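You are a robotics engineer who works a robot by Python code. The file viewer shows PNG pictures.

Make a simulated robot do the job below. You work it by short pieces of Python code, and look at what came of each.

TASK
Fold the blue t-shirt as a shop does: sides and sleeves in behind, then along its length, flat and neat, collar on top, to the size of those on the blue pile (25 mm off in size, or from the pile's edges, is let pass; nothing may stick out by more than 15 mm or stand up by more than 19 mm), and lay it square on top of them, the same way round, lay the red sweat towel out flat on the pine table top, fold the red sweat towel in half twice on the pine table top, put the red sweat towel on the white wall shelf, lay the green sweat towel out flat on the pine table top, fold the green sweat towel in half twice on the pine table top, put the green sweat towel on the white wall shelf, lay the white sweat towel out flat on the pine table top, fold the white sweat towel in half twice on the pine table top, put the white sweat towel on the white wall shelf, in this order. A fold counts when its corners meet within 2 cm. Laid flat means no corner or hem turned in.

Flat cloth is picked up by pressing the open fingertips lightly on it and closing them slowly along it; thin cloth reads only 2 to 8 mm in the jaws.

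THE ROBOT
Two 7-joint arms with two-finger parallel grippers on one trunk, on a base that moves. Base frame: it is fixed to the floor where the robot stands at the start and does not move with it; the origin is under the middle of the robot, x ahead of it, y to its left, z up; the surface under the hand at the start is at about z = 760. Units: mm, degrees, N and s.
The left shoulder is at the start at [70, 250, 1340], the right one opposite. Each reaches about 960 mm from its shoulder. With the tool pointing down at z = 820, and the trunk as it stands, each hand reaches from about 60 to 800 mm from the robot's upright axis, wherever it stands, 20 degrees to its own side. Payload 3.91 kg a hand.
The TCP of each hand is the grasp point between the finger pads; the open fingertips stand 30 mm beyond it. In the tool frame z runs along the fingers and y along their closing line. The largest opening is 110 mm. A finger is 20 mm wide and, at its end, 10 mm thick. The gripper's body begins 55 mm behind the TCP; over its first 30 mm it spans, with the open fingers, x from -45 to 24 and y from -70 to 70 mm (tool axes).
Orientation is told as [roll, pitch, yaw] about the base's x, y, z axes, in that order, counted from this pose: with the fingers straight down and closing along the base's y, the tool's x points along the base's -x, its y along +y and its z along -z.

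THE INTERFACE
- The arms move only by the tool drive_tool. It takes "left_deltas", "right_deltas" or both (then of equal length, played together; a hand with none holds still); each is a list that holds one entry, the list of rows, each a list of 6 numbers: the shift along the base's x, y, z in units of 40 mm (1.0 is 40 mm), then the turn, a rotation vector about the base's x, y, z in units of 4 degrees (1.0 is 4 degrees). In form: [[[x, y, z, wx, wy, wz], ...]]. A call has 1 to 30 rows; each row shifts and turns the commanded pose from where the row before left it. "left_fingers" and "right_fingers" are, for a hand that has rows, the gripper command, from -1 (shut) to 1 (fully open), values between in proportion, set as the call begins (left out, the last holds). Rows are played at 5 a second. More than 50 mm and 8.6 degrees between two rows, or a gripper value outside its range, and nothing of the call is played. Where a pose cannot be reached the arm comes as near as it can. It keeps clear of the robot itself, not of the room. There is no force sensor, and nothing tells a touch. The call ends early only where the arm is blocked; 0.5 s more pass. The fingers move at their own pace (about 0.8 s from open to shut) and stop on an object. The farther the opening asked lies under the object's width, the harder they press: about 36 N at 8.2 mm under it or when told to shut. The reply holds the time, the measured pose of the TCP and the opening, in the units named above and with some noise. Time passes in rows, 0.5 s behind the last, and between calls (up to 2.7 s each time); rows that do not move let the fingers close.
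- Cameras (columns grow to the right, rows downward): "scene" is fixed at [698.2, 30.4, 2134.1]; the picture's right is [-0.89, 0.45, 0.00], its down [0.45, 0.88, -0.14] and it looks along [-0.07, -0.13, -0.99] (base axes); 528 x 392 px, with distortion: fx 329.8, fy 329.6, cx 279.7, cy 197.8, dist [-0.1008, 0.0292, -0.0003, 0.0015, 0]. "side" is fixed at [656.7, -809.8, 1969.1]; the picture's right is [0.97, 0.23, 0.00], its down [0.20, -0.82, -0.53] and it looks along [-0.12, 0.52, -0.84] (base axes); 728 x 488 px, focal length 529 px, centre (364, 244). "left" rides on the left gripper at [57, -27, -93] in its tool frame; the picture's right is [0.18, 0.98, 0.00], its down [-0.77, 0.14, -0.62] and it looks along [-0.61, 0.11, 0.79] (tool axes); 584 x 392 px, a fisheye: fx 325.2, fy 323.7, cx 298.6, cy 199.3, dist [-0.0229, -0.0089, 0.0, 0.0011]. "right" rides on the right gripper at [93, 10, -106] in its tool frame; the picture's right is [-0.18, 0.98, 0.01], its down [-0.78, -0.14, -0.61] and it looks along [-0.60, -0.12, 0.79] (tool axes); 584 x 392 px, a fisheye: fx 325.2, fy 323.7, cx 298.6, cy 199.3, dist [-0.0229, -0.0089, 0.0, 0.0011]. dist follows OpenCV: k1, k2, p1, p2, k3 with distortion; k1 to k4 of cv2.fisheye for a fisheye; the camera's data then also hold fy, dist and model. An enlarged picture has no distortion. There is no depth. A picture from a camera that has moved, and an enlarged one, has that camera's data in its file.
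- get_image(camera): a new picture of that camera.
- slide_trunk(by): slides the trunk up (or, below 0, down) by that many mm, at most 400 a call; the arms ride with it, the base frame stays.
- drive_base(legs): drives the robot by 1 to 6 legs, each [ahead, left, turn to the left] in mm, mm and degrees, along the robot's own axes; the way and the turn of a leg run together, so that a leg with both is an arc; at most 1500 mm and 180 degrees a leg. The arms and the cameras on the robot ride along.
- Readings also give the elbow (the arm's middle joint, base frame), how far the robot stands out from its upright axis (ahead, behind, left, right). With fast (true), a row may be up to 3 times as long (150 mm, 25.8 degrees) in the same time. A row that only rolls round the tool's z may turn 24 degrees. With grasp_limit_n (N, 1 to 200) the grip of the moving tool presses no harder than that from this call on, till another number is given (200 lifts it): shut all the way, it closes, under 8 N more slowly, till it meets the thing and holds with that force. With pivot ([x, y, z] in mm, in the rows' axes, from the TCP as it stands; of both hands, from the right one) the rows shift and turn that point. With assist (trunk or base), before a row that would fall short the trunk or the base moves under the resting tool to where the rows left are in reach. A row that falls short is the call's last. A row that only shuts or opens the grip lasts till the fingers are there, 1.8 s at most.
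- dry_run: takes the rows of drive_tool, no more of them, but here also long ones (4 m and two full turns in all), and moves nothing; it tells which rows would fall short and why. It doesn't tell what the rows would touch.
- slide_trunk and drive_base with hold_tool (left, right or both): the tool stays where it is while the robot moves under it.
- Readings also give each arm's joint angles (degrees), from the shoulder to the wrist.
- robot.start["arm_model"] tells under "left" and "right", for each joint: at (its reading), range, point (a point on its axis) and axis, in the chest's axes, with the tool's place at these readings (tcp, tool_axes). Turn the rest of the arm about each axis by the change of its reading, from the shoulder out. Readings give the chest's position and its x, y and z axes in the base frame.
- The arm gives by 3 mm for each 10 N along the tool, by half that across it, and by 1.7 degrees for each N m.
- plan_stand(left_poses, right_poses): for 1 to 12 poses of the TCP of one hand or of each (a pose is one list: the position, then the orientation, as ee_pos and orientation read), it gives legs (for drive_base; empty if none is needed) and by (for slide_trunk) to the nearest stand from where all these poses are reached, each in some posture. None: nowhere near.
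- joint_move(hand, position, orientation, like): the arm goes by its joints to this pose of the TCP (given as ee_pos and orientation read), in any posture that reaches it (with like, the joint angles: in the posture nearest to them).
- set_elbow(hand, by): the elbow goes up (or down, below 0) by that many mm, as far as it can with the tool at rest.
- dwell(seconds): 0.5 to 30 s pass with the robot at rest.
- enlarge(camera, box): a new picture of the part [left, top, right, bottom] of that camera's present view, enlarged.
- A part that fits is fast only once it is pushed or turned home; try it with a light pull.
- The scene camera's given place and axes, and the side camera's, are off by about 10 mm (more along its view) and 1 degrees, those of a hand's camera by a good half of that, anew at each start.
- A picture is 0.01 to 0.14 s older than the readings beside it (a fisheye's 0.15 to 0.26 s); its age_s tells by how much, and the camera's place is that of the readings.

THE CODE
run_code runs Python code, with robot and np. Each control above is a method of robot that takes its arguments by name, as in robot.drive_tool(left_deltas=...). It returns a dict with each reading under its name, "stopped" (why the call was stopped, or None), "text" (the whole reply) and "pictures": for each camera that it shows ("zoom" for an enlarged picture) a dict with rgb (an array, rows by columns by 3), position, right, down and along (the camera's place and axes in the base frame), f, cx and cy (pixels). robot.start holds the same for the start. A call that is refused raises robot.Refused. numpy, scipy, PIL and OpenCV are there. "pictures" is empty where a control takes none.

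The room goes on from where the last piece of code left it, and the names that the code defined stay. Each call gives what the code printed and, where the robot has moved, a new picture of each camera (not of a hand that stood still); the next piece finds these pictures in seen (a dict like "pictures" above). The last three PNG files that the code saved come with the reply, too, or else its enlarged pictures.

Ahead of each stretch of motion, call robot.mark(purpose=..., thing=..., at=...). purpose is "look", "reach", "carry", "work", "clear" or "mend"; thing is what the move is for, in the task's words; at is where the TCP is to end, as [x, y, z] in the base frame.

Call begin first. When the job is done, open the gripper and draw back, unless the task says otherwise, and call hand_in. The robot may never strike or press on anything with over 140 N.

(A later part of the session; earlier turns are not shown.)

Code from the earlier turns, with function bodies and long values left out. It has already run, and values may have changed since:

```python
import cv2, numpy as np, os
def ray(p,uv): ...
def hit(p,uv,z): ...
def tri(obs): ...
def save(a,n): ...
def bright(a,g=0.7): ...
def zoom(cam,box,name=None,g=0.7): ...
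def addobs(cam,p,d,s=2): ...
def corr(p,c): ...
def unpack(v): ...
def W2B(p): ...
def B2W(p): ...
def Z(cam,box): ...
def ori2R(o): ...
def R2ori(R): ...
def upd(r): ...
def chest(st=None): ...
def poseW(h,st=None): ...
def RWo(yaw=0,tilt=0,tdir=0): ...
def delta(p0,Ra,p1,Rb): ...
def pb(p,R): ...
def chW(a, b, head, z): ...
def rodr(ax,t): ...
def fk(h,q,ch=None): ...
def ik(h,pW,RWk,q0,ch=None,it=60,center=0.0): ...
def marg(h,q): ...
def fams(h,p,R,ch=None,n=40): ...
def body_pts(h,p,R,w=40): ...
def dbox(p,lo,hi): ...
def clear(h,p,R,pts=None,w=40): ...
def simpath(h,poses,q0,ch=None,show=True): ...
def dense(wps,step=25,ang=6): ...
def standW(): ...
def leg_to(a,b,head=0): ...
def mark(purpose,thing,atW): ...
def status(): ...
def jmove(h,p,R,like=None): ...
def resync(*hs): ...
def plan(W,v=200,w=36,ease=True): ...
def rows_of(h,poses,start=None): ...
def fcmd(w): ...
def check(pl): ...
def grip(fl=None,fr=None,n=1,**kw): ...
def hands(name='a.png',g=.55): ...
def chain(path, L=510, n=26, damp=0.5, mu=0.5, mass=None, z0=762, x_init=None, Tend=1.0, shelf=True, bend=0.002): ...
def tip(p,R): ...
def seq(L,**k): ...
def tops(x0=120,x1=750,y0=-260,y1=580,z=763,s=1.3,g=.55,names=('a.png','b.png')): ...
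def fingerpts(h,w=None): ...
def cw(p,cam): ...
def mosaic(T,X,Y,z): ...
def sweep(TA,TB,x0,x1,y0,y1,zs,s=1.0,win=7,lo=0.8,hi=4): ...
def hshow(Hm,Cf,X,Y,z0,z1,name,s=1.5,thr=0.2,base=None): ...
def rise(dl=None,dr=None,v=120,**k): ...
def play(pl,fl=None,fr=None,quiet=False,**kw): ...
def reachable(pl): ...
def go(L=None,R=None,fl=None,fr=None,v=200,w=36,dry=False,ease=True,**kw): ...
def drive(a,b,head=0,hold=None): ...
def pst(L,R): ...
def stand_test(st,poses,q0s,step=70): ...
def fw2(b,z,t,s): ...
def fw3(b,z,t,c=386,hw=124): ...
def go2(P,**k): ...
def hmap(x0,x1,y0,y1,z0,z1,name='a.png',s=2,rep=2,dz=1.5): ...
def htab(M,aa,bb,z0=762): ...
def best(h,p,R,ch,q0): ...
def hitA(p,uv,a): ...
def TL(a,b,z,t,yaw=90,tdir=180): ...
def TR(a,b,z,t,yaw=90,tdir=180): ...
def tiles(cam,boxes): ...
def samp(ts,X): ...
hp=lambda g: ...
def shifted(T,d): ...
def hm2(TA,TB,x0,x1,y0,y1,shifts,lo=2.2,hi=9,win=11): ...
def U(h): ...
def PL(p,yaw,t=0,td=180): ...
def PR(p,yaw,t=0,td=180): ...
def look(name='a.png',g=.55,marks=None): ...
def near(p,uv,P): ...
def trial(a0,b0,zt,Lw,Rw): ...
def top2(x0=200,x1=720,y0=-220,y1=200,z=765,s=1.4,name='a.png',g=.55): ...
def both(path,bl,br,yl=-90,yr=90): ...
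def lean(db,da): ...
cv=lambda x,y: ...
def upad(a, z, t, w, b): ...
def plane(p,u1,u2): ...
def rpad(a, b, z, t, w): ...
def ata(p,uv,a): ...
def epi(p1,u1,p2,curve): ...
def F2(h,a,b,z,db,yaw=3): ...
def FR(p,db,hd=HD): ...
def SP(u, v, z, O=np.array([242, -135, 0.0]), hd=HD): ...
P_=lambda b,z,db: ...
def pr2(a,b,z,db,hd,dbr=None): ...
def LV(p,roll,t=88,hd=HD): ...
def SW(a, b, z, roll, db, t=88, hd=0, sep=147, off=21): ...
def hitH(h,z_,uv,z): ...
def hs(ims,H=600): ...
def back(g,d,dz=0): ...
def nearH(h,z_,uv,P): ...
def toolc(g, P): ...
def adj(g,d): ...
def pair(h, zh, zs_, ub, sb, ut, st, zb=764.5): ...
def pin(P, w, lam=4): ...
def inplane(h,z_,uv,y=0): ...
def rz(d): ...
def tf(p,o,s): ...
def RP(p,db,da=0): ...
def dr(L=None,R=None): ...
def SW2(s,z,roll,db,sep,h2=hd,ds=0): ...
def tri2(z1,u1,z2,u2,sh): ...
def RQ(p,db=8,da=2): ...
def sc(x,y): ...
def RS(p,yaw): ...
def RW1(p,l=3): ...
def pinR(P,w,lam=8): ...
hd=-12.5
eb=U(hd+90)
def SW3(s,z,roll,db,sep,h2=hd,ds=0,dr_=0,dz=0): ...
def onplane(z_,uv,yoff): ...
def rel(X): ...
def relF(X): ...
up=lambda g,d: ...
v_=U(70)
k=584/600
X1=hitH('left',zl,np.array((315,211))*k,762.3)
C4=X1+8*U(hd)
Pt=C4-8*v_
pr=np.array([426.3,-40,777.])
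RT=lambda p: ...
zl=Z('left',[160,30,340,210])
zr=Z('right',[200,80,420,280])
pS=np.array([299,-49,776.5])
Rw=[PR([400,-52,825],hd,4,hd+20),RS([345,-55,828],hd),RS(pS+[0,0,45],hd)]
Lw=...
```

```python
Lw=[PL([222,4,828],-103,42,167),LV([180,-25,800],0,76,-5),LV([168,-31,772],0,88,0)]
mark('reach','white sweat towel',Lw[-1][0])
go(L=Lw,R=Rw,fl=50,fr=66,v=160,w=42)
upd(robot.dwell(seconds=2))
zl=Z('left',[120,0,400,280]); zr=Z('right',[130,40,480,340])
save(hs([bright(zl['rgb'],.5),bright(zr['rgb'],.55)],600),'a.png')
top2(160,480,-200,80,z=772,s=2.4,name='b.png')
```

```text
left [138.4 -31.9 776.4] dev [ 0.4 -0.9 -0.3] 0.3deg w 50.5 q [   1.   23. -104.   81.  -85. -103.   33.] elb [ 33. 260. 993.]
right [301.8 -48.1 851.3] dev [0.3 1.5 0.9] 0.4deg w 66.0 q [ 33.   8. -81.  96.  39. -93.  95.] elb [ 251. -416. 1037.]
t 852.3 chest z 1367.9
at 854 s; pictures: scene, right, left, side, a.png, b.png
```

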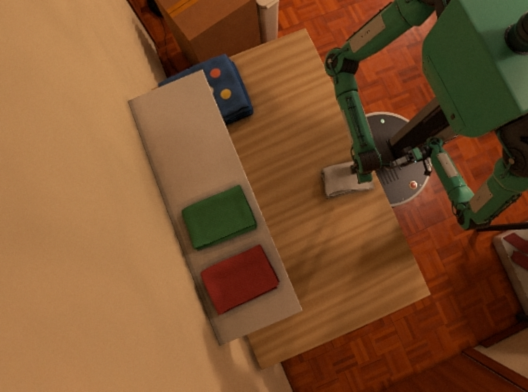

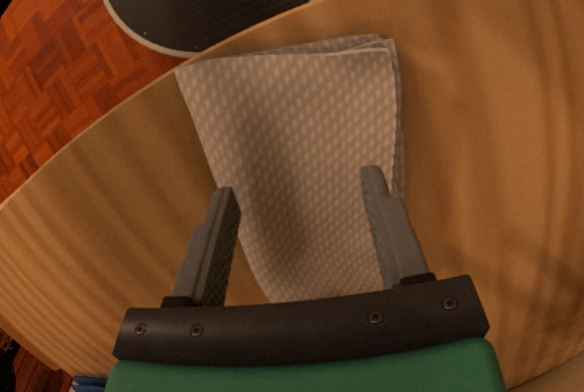

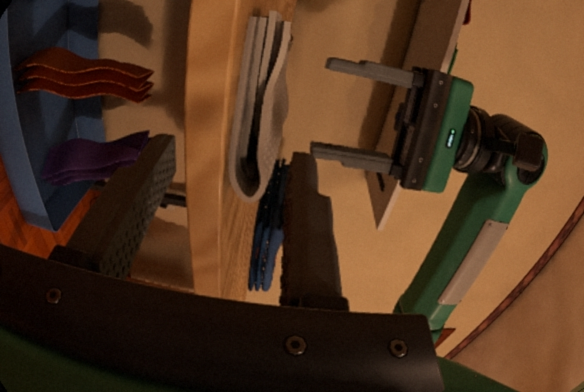

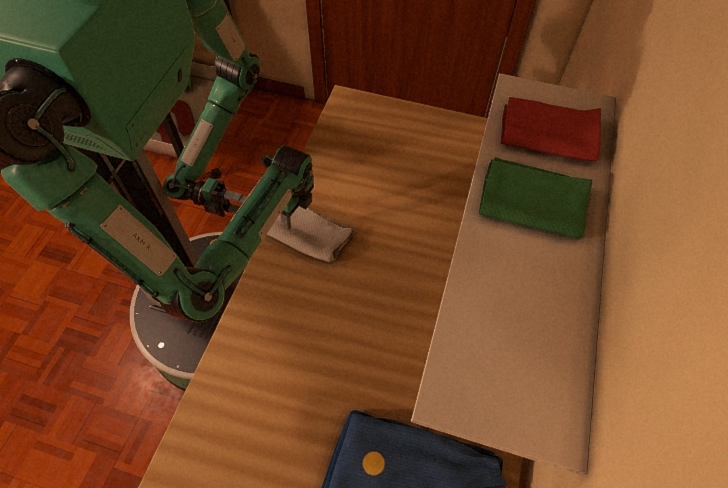

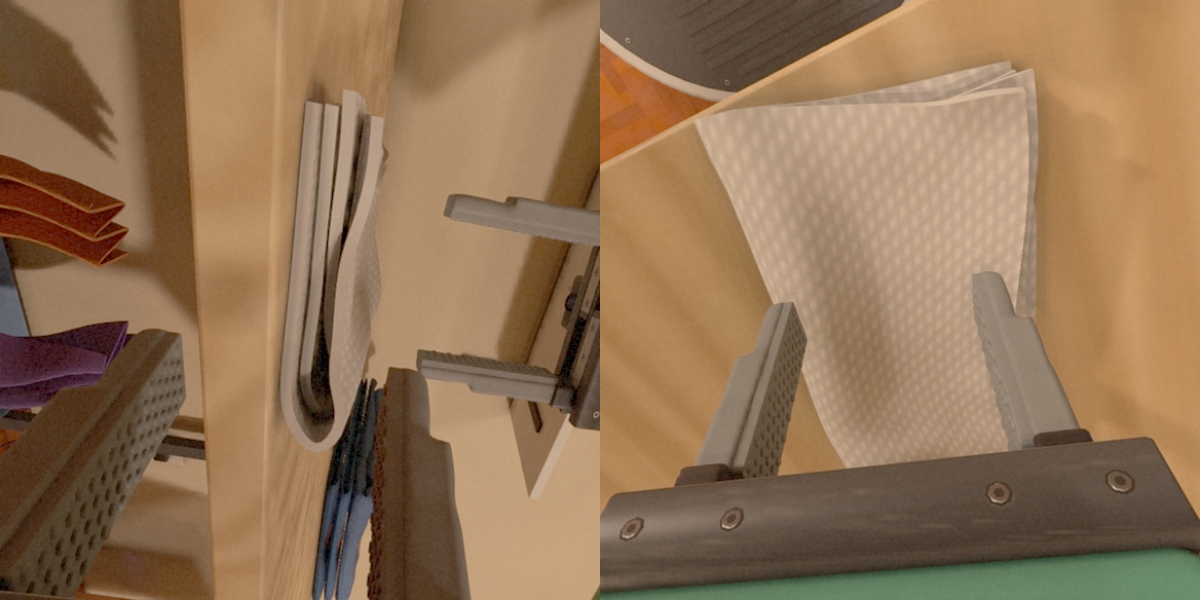

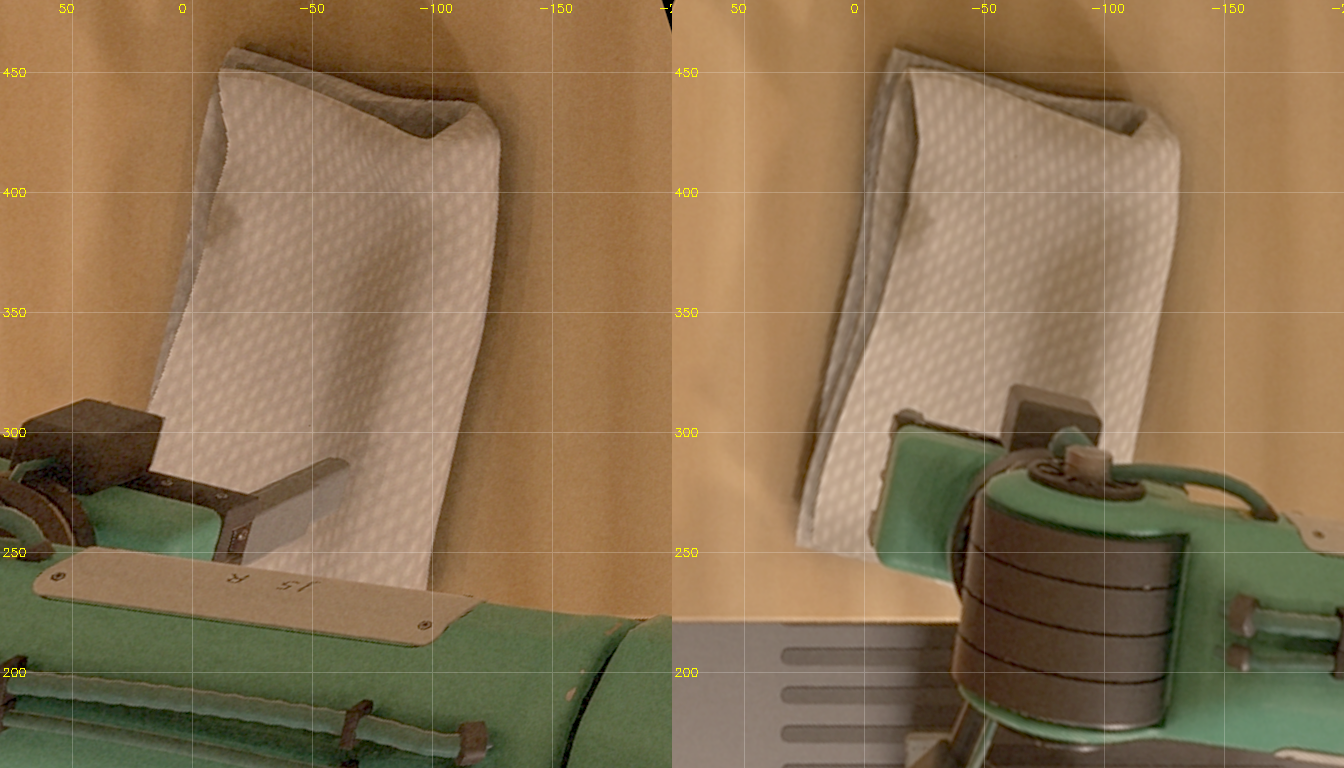

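```python
for n,u_,z in(('crease near',(697,119),772),('C4',(1024,90),781),('C1',(1008,62),764),('hem mid',(860,103),778),('left side',(1022,270),780),('crease mid',(775,300),775)):
    print(n,hitH('right',zr,((u_[0]-600)*k,u_[1]*k),z))
zc=Z('scene',[312,168,352,202]); zs2=Z('side',[325,215,365,250])
save(hs([bright(zc['rgb'],.6),bright(zs2['rgb'],.6)],480),'a.png')
```

```text
crease near [212.4 -95.6 772. ]
C4 [252.5  26.2 781. ]
C1 [243.5  26.3 764. ]
hem mid [232.9 -31.7 778. ]
left side [325.   8. 780.]
crease mid [ 297.1 -108.9  775. ]
at 854 s; pictures: a.png
```

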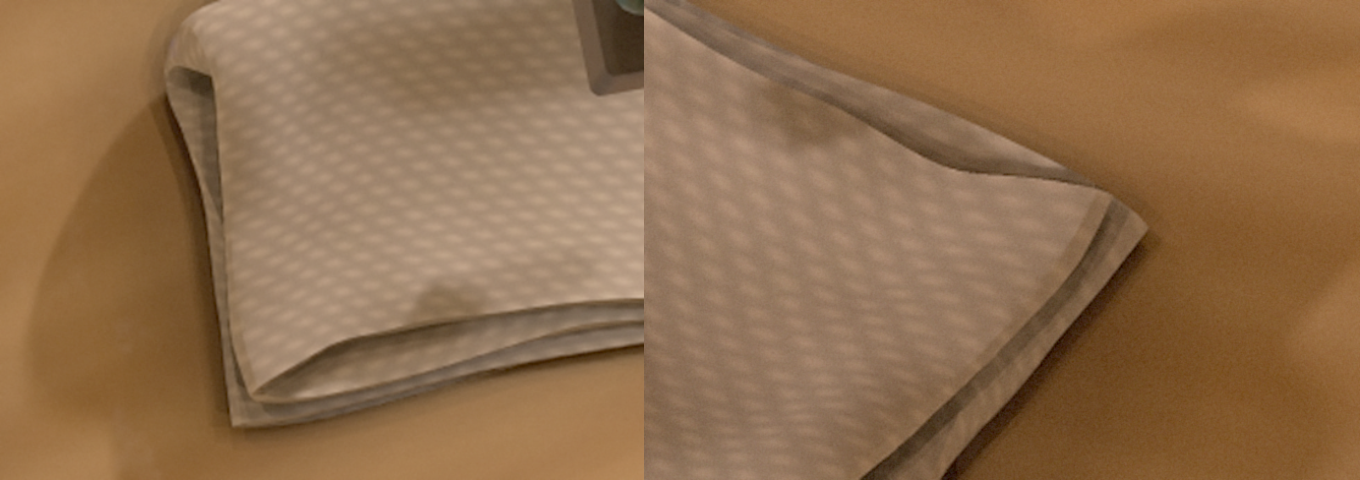

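```python
pS=np.array([299,-45,776.5]); c=np.array([233.9,-27,776.5]); c2=np.array([180,-26,776.5]); ang=11; z0=np.zeros(3)
mark('reach','white sweat towel',RS(pS,hd)[0])
go(R=[RS(pS+[0,0,14],hd),RS(pS,hd)],v=[90,40])
Rw=[RS(tf(pS,z0,s),hd+ang*s) for s in(.33,.66,1)]
mark('carry','white sweat towel',Rw[-1][0])
go(R=Rw,v=50)
pS2=tf(pS,z0,1); print(pS2)
zl=Z('left',[120,0,400,300]); zr=Z('right',[130,40,480,340])
save(hs([bright(zl['rgb'],.5),bright(zr['rgb'],.55)],600),'a.png')
top2(130,450,-200,80,z=772,s=2.4,name='b.png')
```

```text
right [301.4 -44.2 807.1] dev [-0.2  1.3  1.7] 0.3deg w 65.9 q [ 32.   7. -83.  90.  37. -87.  93.] elb [ 243. -410. 1030.]
t 855.6 chest z 1367.4
right [250.4 -29.9 807.1] dev [0.5 1.5 1.7] 0.7deg w 65.9 q [ 30.   6. -88.  93.  35. -88.  89.] elb [ 233. -400. 1024.]
t 857.4 chest z 1367.4
[247.3 -31.2 776.5]
at 857 s; pictures: scene, right, side, a.png, b.png
```

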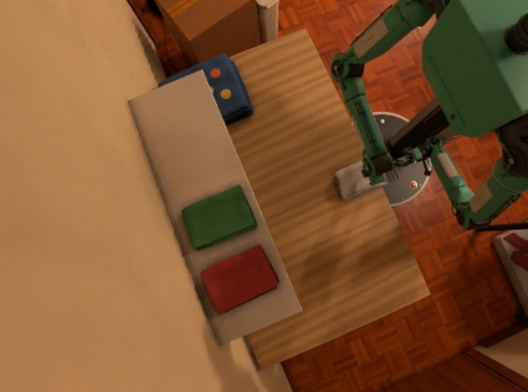

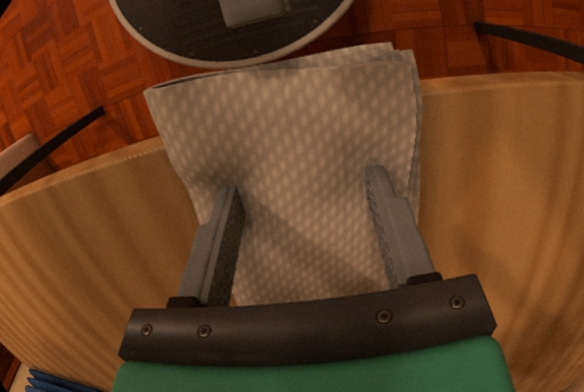

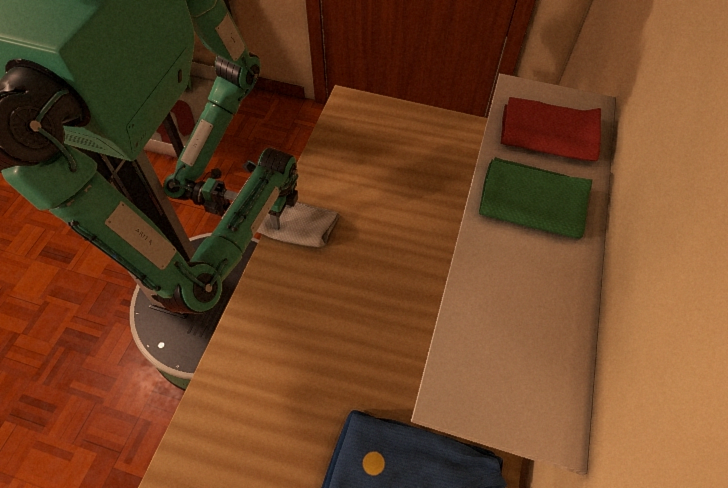

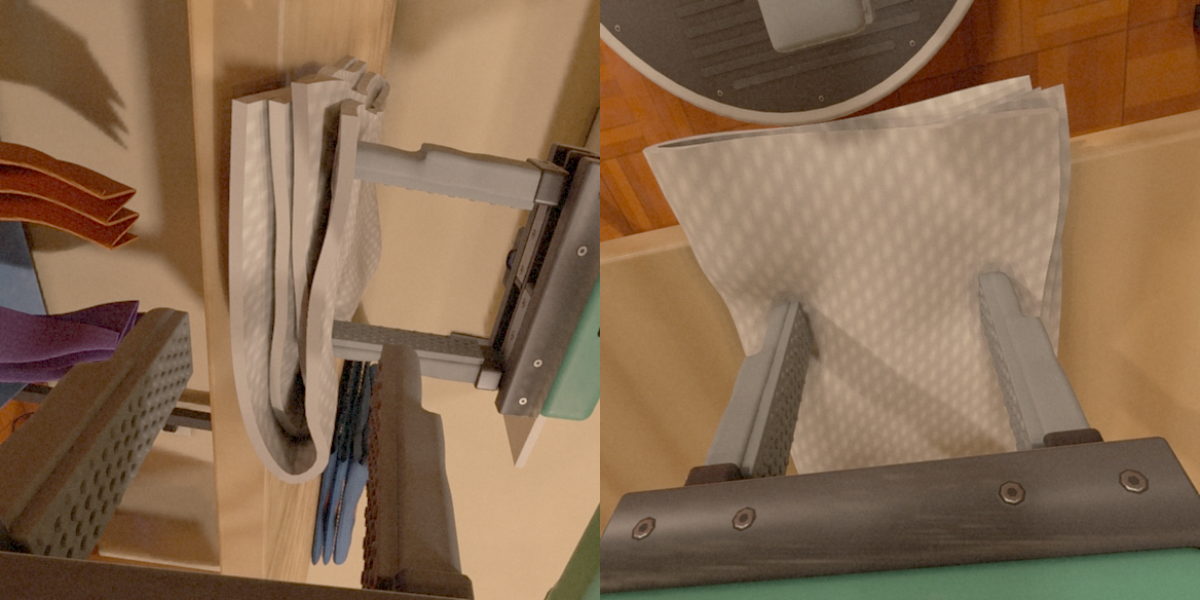

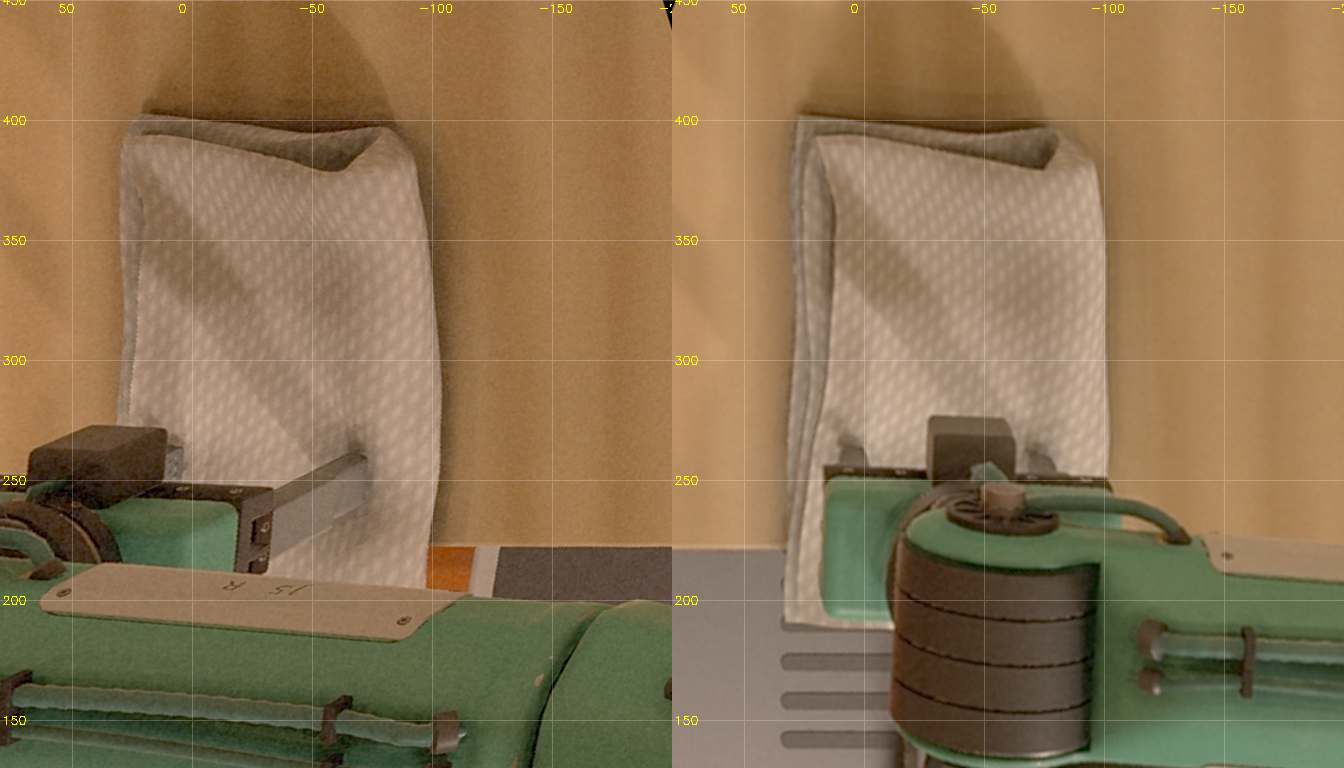

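```python
for n,u_,a_ in(('C1',(233,102),194),('L1 bottom mid',(229,260),190),('C4 top',(358,115),204),('L4 top mid',(338,265),192),('loop',(300,484),181),('loop top',(334,420),183)):
    print(n,ata(zl,np.array(u_)*k,a_))
print(dr([LV([217,-26,769],0,88,0)]))
```

```text
C1 [194.   23.6 752.8]
L1 bottom mid [190.  -14.9 752.4]
C4 top [204.   25.2 782.6]
L4 top mid [192.  -11.3 782.9]
loop [181.  -91.4 779.4]
loop top [183.  -60.8 788.3]
(2, 'every row is in reach')
at 857 s; pictures: scene, side
```

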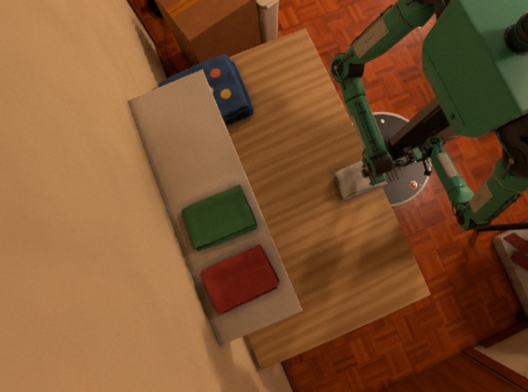

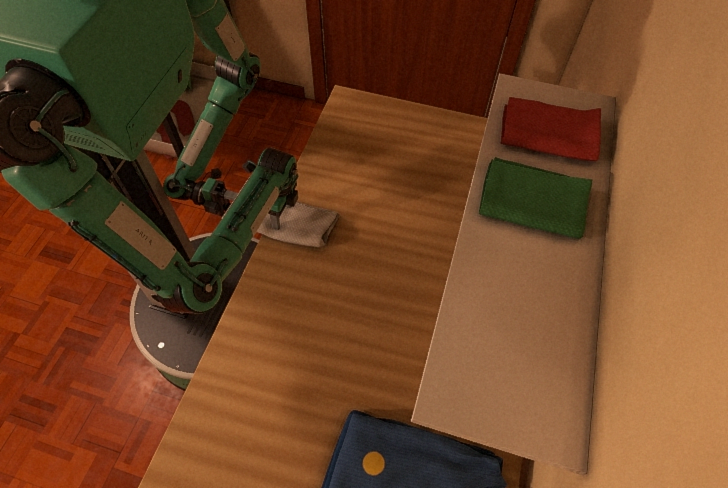

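```python
gP=np.array([217.5,-26,768.5])
mark('reach','white sweat towel',LV(gP,0,88,0)[0])
go(L=[LV([184,-27.5,768.5],0,88,0),LV(gP,0,88,0)],v=60)
grip(fl=0,n=2,grasp_limit_n=30); resync('left'); status()
zl=Z('left',[120,0,400,300]); zr=Z('right',[130,0,480,300])
save(hs([bright(zl['rgb'],.5),bright(zr['rgb'],.55)],600),'a.png')
```

```text
left [188.  -27.  773.2] dev [ 0.5 -1.  -0. ] 0.2deg w 50.5 q [  2.  25. -99.  82. -85. -96.  33.] elb [ 42. 269. 996.]
t 859.0 chest z 1367.6
left [187.5 -27.1 773.5] dev [-0.  -1.1  0.3] 0.4deg w 9.7 q [  2.  25. -99.  82. -85. -96.  33.] elb [ 42. 270. 996.]
t 860.7 chest z 1367.6
left [187.5 -27.1 773.5] ori [ 87.8  -0.3 -89.8] w 9.7 q [  2.4  24.7 -98.7  82.3 -84.9 -96.3  33.3] elb [ 42.2 270.5 995.9]
right [250.2 -29.8 807.2] ori [ 0.1  4.7 -2. ] w 65.9 q [ 30.5   5.8 -87.9  93.   35.3 -88.5  88.7] elb [ 232.9 -399.5 1024. ]
stand [ -38.5 -132.1   -0. ] chest z 1367.6 t 860.7 stopped None
at 861 s; pictures: scene, left, side, a.png
```

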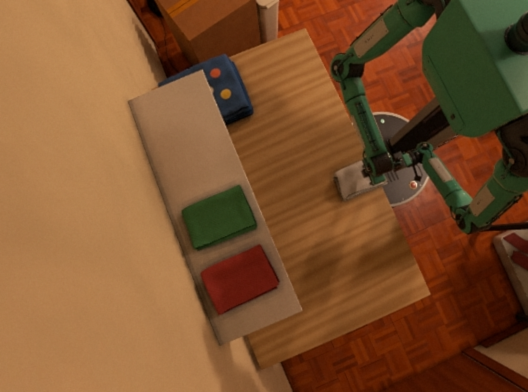

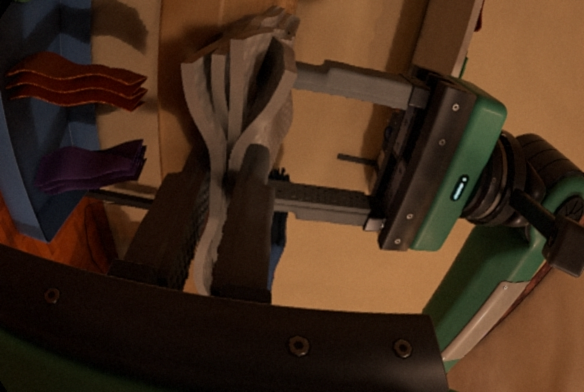

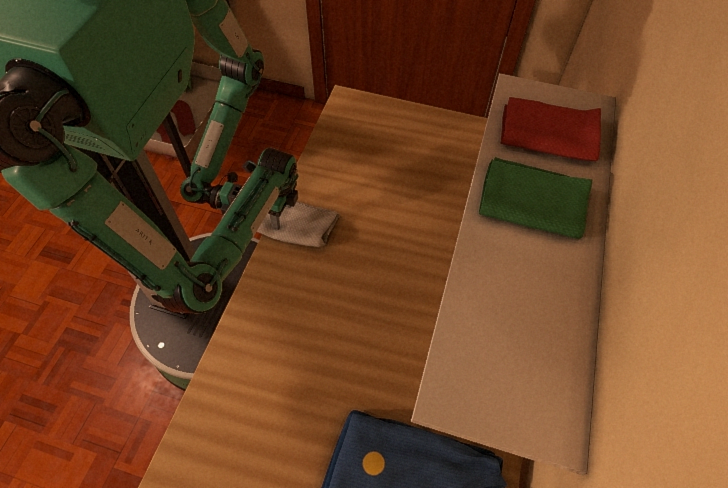

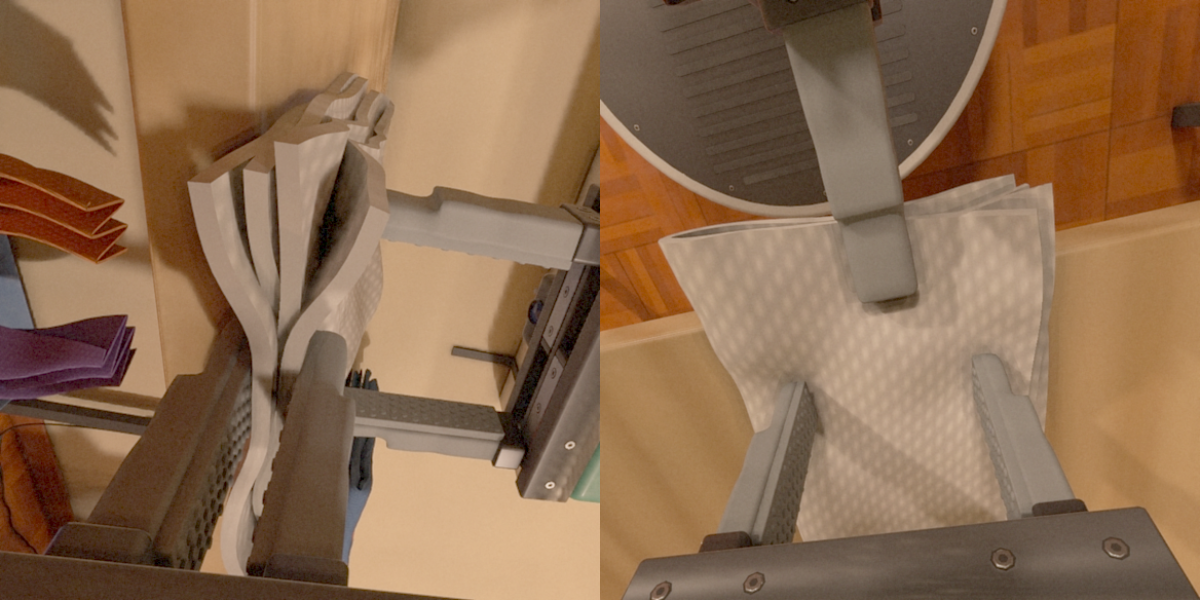

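```python
Rw=[RS(pS2+[0,0,35],-1.5),RS([270,-150,860],0),PR([270,-400,900],10,0)]
Lw=[LV([235,-28,830],0,86,0),LV([292,-32,925],0,78,0),LV([385,-36,1020],0,74,0),LV([540,-40,1168],0,72,0),LV([600,-42,1276],0,72,0)]
print(dr(None,Rw))
mark('clear','white sweat towel',Rw[-1][0])
go(R=Rw,v=[110,200,230])
print(dr(Lw))
mark('carry','white sweat towel',Lw[-1][0])
go(L=Lw,v=[90,130,160,190,190])
zl=Z('left',[0,0,450,330]); zs=Z('side',[300,60,480,260])
save(hs([bright(zl['rgb'],.5),bright(zs['rgb'],.6)],600),'a.png')
```

```text
(12, 'every row is in reach')
right [ 270.4 -400.   929.3] dev [ 0.4 -0.   0.3] 0.2deg w 66.0 q [ 36.  65. -81. 133.  46. -77.  62.] elb [ 141. -733. 1218.]
t 863.7 chest z 1367.8
(18, 'every row is in reach')
left [ 572.3  -41.6 1288.1] dev [ 0.8  0.4 -0.9] 0.3deg w 9.7 q [ 54.  25. -55. 125.  -1. -94. -32.] elb [ 336.  276. 1161.]
t 869.6 chest z 1367.5
at 870 s; pictures: scene, right, left, side, a.png
```

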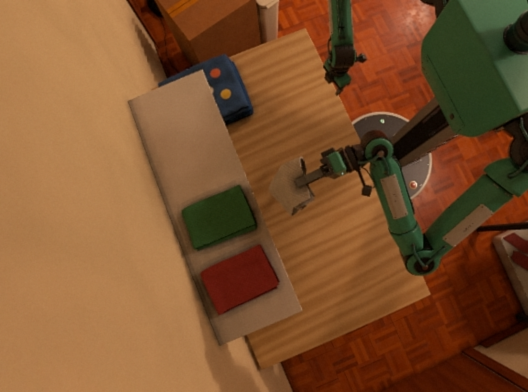

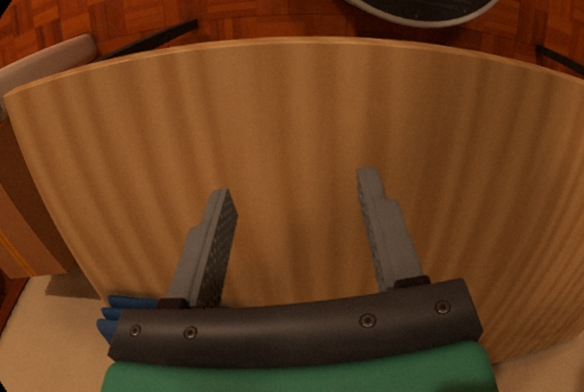

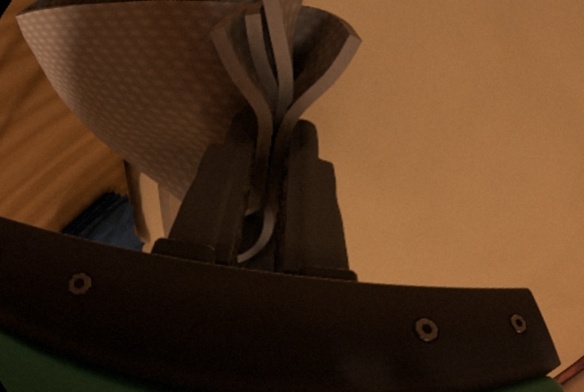

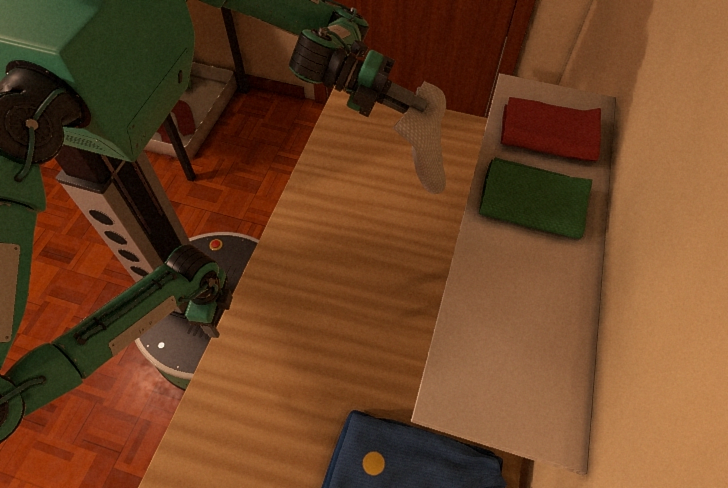

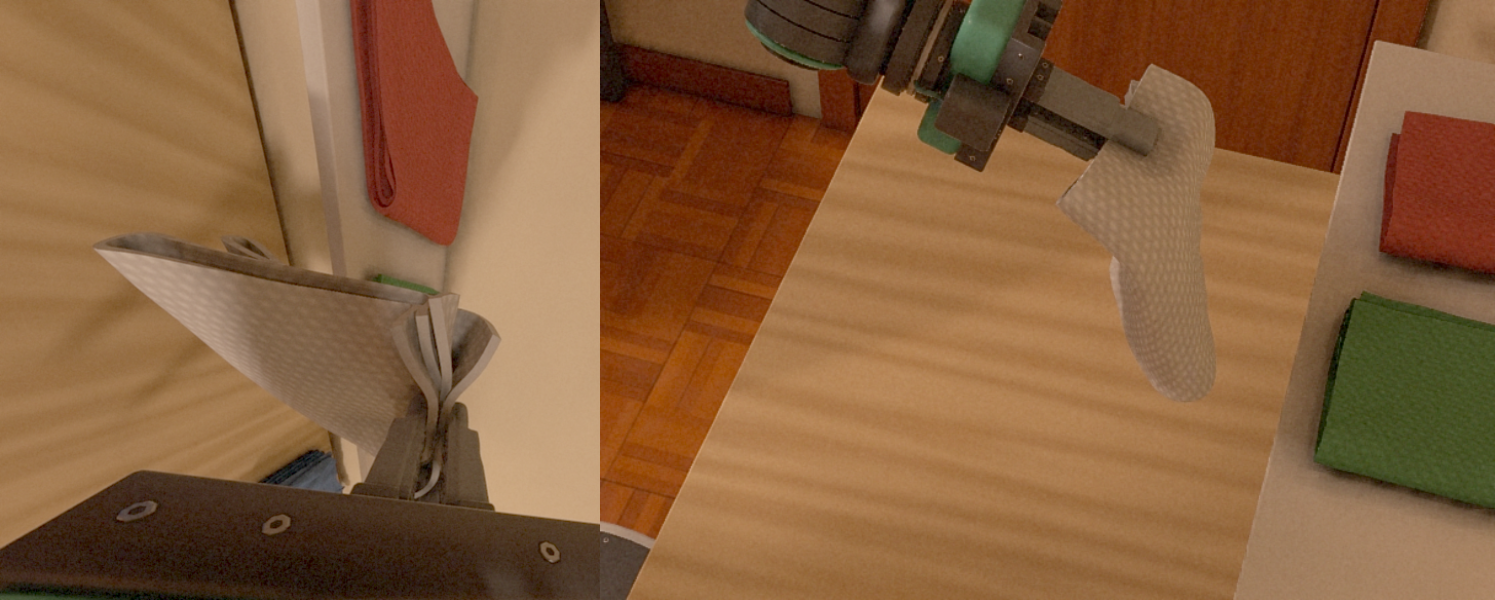

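```python
mark('carry','white sweat towel',[580,-240,1357])
upd(robot.slide_trunk(by=69)); resync()
drive(-30,-330,0)
g=poseW('left'); P=g[0]+30*g[1][:,2]; print('tips',P)
zl=Z('left',[0,0,450,330]); zs=Z('side',[300,110,500,350]); zc=Z('scene',[230,90,330,190])
save(hs([bright(zl['rgb'],.5),bright(zs['rgb'],.6)],600),'a.png'); save(bright(zc['rgb'],.6),'b.png')
```

```text
left [ 581.  -238.1 1357.3] ori [ 72.2   0.2 -90. ] w 9.7 q [ 54.2  25.2 -54.9 124.9  -1.3 -94.3 -31.6] elb [ 344.6   79.9 1230.9]
right [ 279.3 -597.   998.5] ori [0.2 0.  9.8] w 66.0 q [ 36.5  65.3 -81.7 133.3  45.5 -76.4  62.1] elb [ 150.6 -930.  1290. ]
stand [ -33.7 -324.7   -0.1] chest z 1436.7 t 873.9 stopped None
tips [ 609.5 -238.1 1348.1]
at 875 s; pictures: scene, right, left, side, a.png, b.png
```

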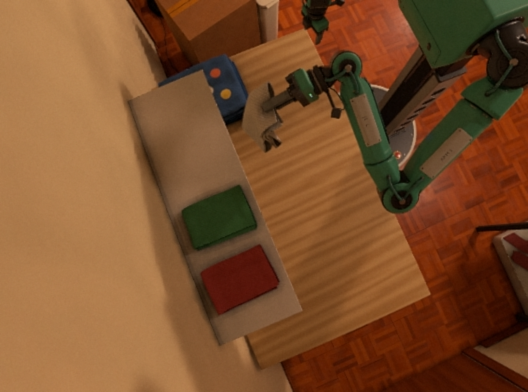

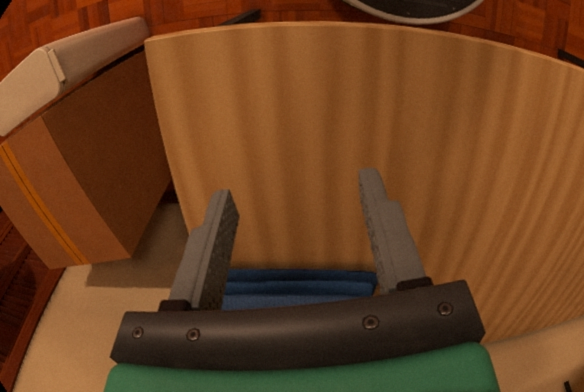

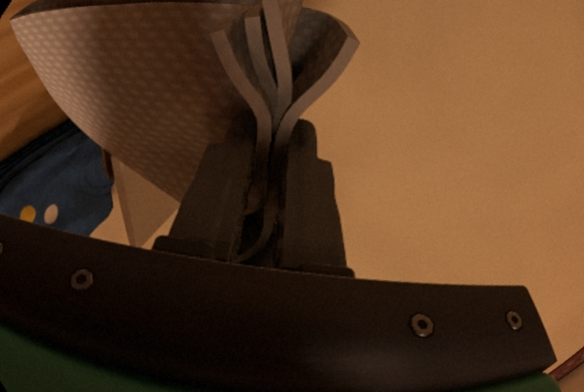

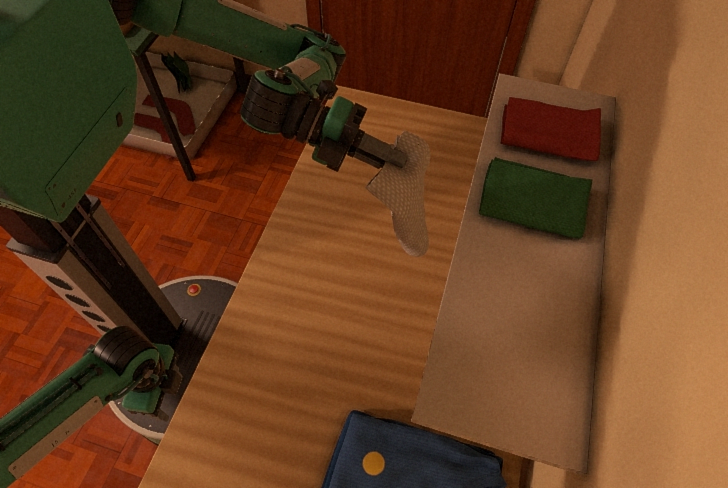

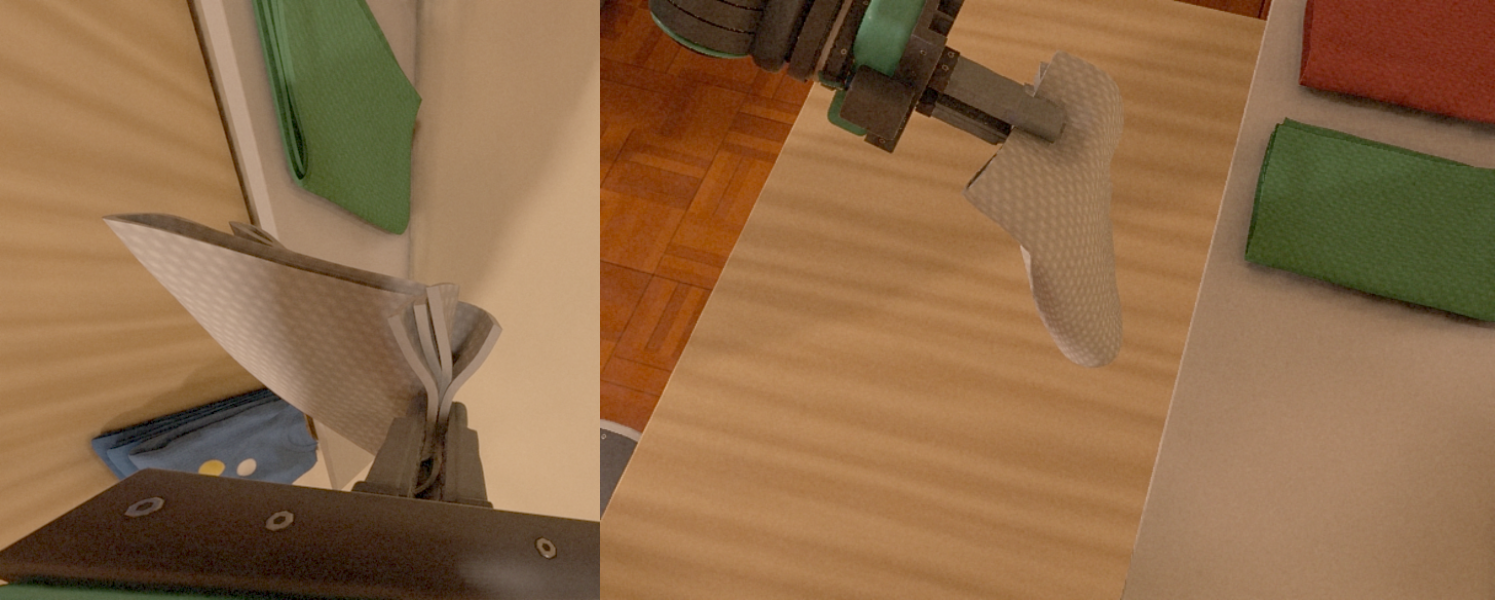

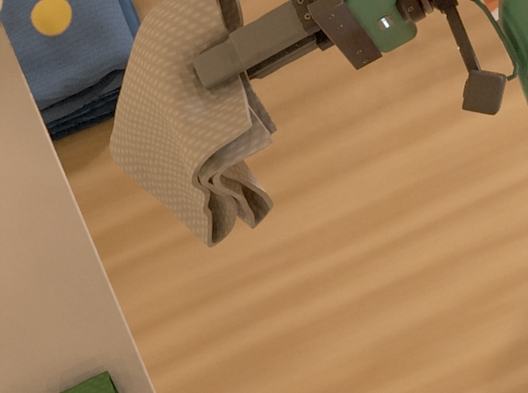

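```python
ks=zs['rgb'].shape[0]/600
for n,uh_,us_ in(('lower half end',(105,218),(270,205)),('upper half end',(231,224),(212,245))):
    X,e=tri2(zc,np.array(us_,float),zl,np.array(uh_)*k,np.array([5,-4,0.])); print(n,X,e,X-P)
X,e=tri([(zc,np.array((114,152.))),(zs,np.array((1110-600,355))*ks)]); print('crease bottom',X,e,X-P)
X,e=epi(zs,np.array((1095-600,366))*ks,zc,[(160,0),(130,50),(112,110),(110,145),(125,175),(160,205)]); print(X,e,X-P)
```

```text
lower half end [ 588.9 -185.5 1188.9] [5.3 5. ] [ -20.7   52.6 -159.2]
upper half end [ 642.3 -175.1 1187.8] [3.9 4.3] [  32.8   63.  -160.4]
crease bottom [ 676.8 -276.3 1178.3] [array([ 3.5, -1.5]), array([3.4, 0.9])] [  67.3  -38.3 -169.8]
[ 662.2 -248.1 1112.1] 0.2 [  52.7  -10.  -236. ]
at 875 s; pictures: none, as the robot has not moved
```

```python
bS=-236
Lw=[LV([800,bS,1345],0,72,-7),LV([915,bS,1325],0,72,-15),LV([938,bS,1300],0,72,-17)]
L2=[LV([920,bS,1277],0,72,-15),LV([878,bS,1258],0,73,-11),LV([838,bS,1228],0,74,-7),LV([808,bS,1192],0,76,-3),LV([786,bS,1163],0,78,-1),LV([774,bS,1140],0,78,0)]
print(dr(Lw+L2))
mark('carry','white sweat towel',L2[-1][0])
go(L=Lw,v=[170,120,60])
g=poseW('left'); P=g[0]+30*g[1][:,2]
zl=Z('left',[0,0,450,330]); zs=Z('side',[500,150,680,350]); zc=Z('scene',[130,110,240,220])
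save(hs([bright(zl['rgb'],.5),bright(zs['rgb'],.6)],600),'a.png'); save(bright(zc['rgb'],.6),'b.png')
```

```text
(16, 'every row is in reach')
left [ 910.1 -226.8 1312.9] dev [-0.6  0.9 -0.1] 0.4deg w 9.6 q [ 70.  14. -55.  54.  30. -32. -62.] elb [ 412.    3. 1316.]
t 879.7 chest z 1436.7
at 880 s; pictures: scene, left, side, a.png, b.png
```

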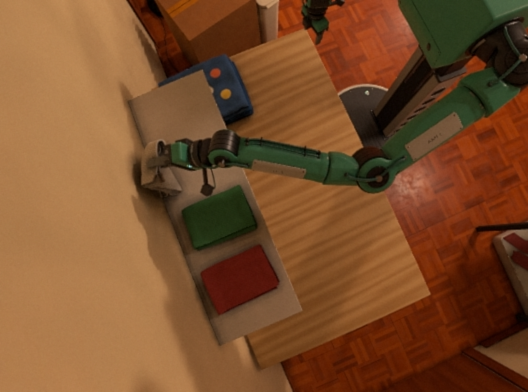

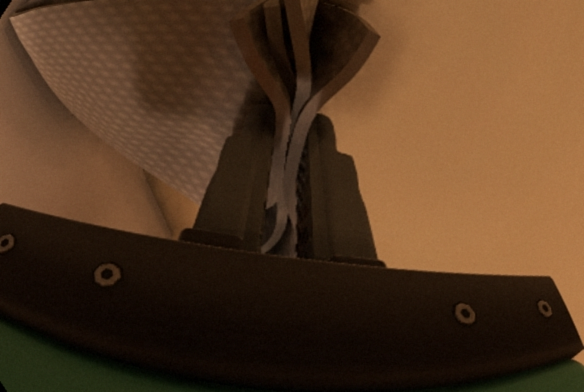

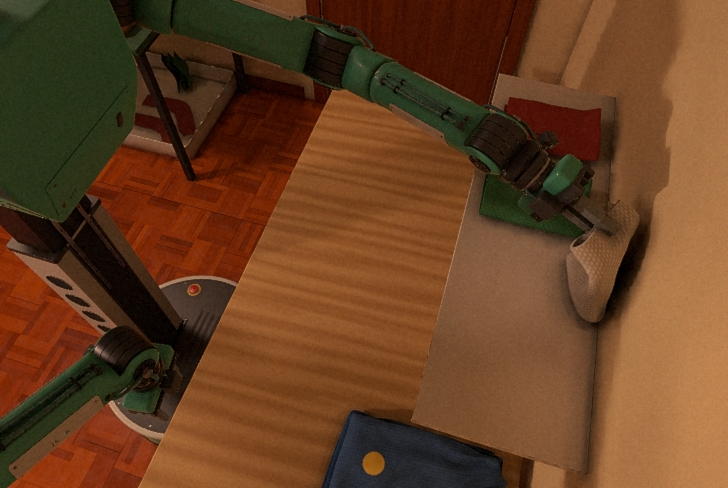

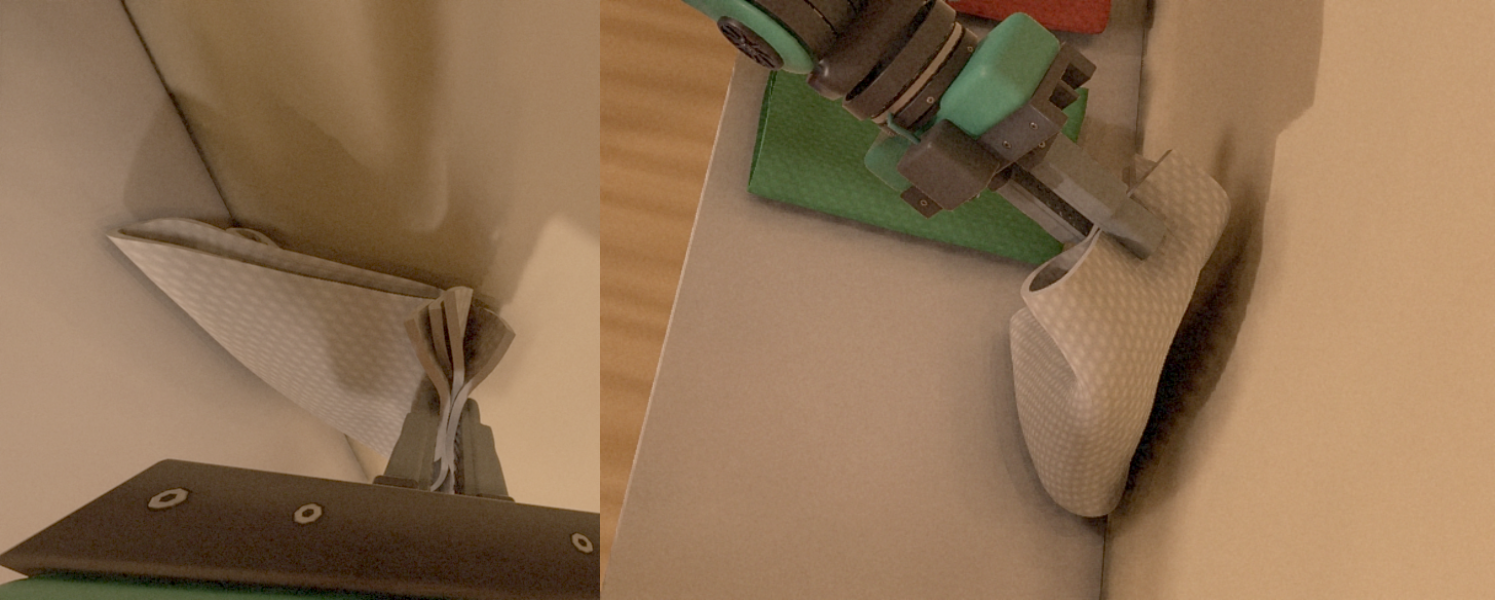

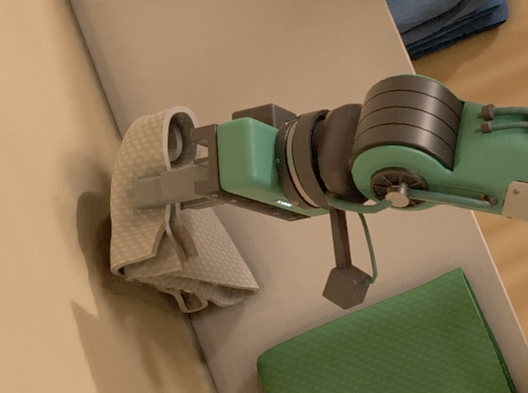

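```python
X,e=tri2(zc,np.array((258,291.)),zl,np.array((110,234))*k,np.array([5,-4,0.])); print(X,e)
L2=[LV([926,bS,1277],0,72,-16),LV([884,bS,1256],0,73,-12),LV([842,bS,1226],0,74,-8)]
go(L=L2,v=80)
zl=Z('left',[0,0,450,330]); zs=Z('side',[460,170,640,350]); zc=Z('scene',[130,110,240,220])
save(hs([bright(zl['rgb'],.5),bright(zs['rgb'],.6)],600),'a.png'); save(bright(zc['rgb'],.6),'b.png')
```

```text
[ 934.  -187.5 1113.5] [-0.6 -0.5]
left [ 812.4 -231.6 1237.4] dev [-1.   0.3 -0.6] 0.1deg w 9.6 q [ 52.  17. -49.  79.  -2. -46. -40.] elb [ 351.   27. 1209.]
t 882.1 chest z 1436.7
at 882 s; pictures: scene, left, side, a.png, b.png
```

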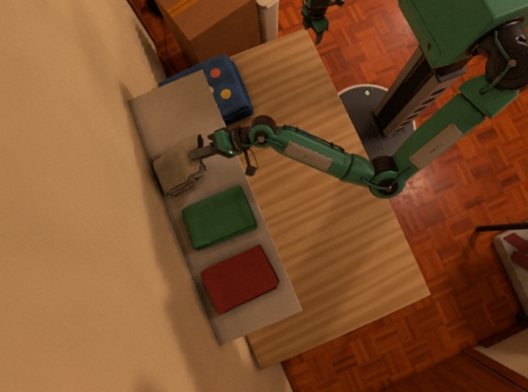

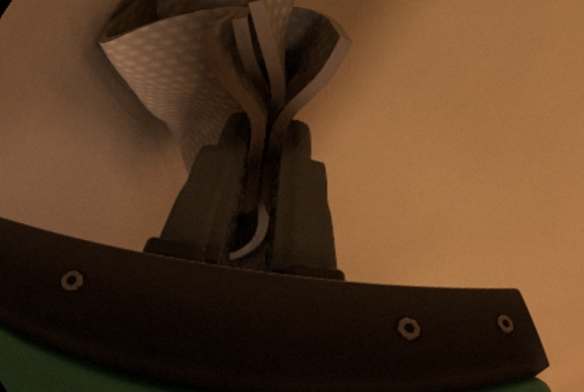

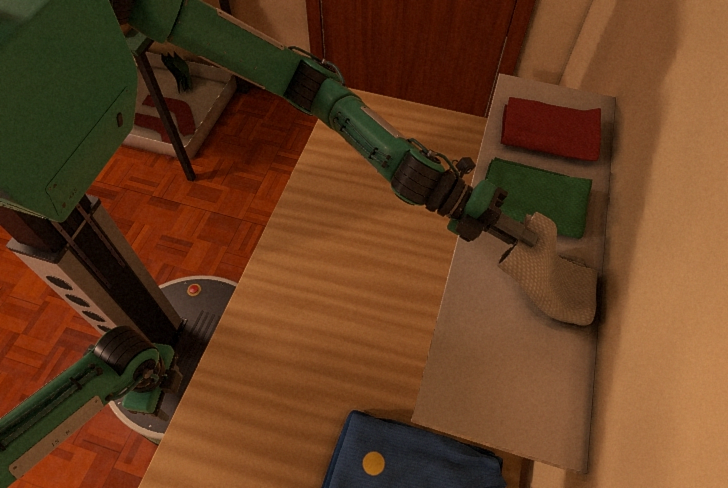

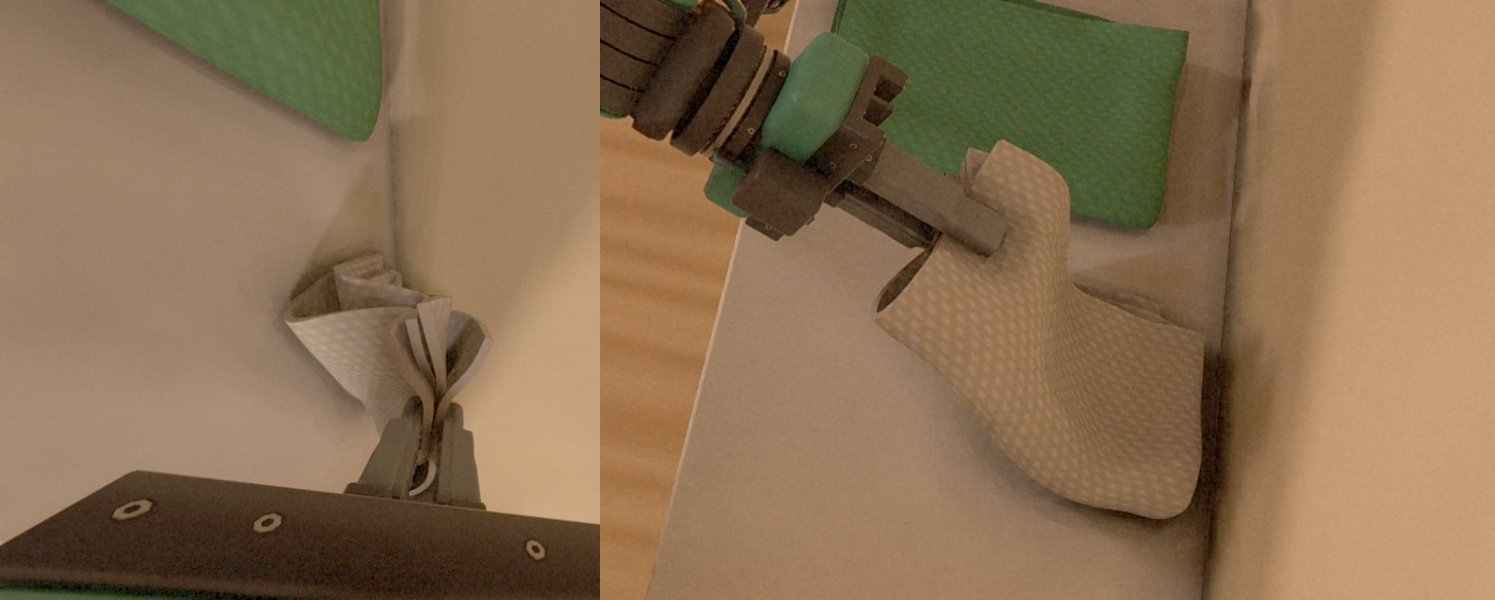

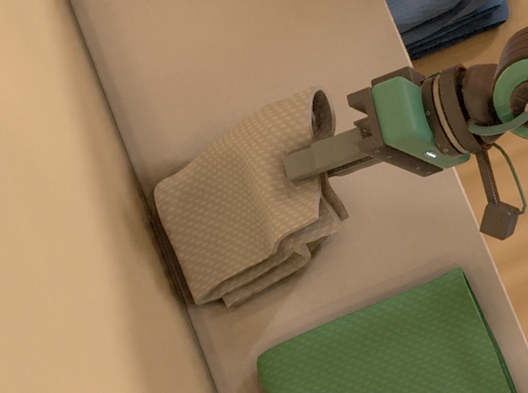

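```python
zl1=Z('left',[80,0,240,100]); zc1=Z('scene',[160,165,215,205])
save(hs([bright(zl1['rgb'],.5),bright(zc1['rgb'],.6)],700),'a.png')
```

```text
at 882 s; pictures: a.png
```

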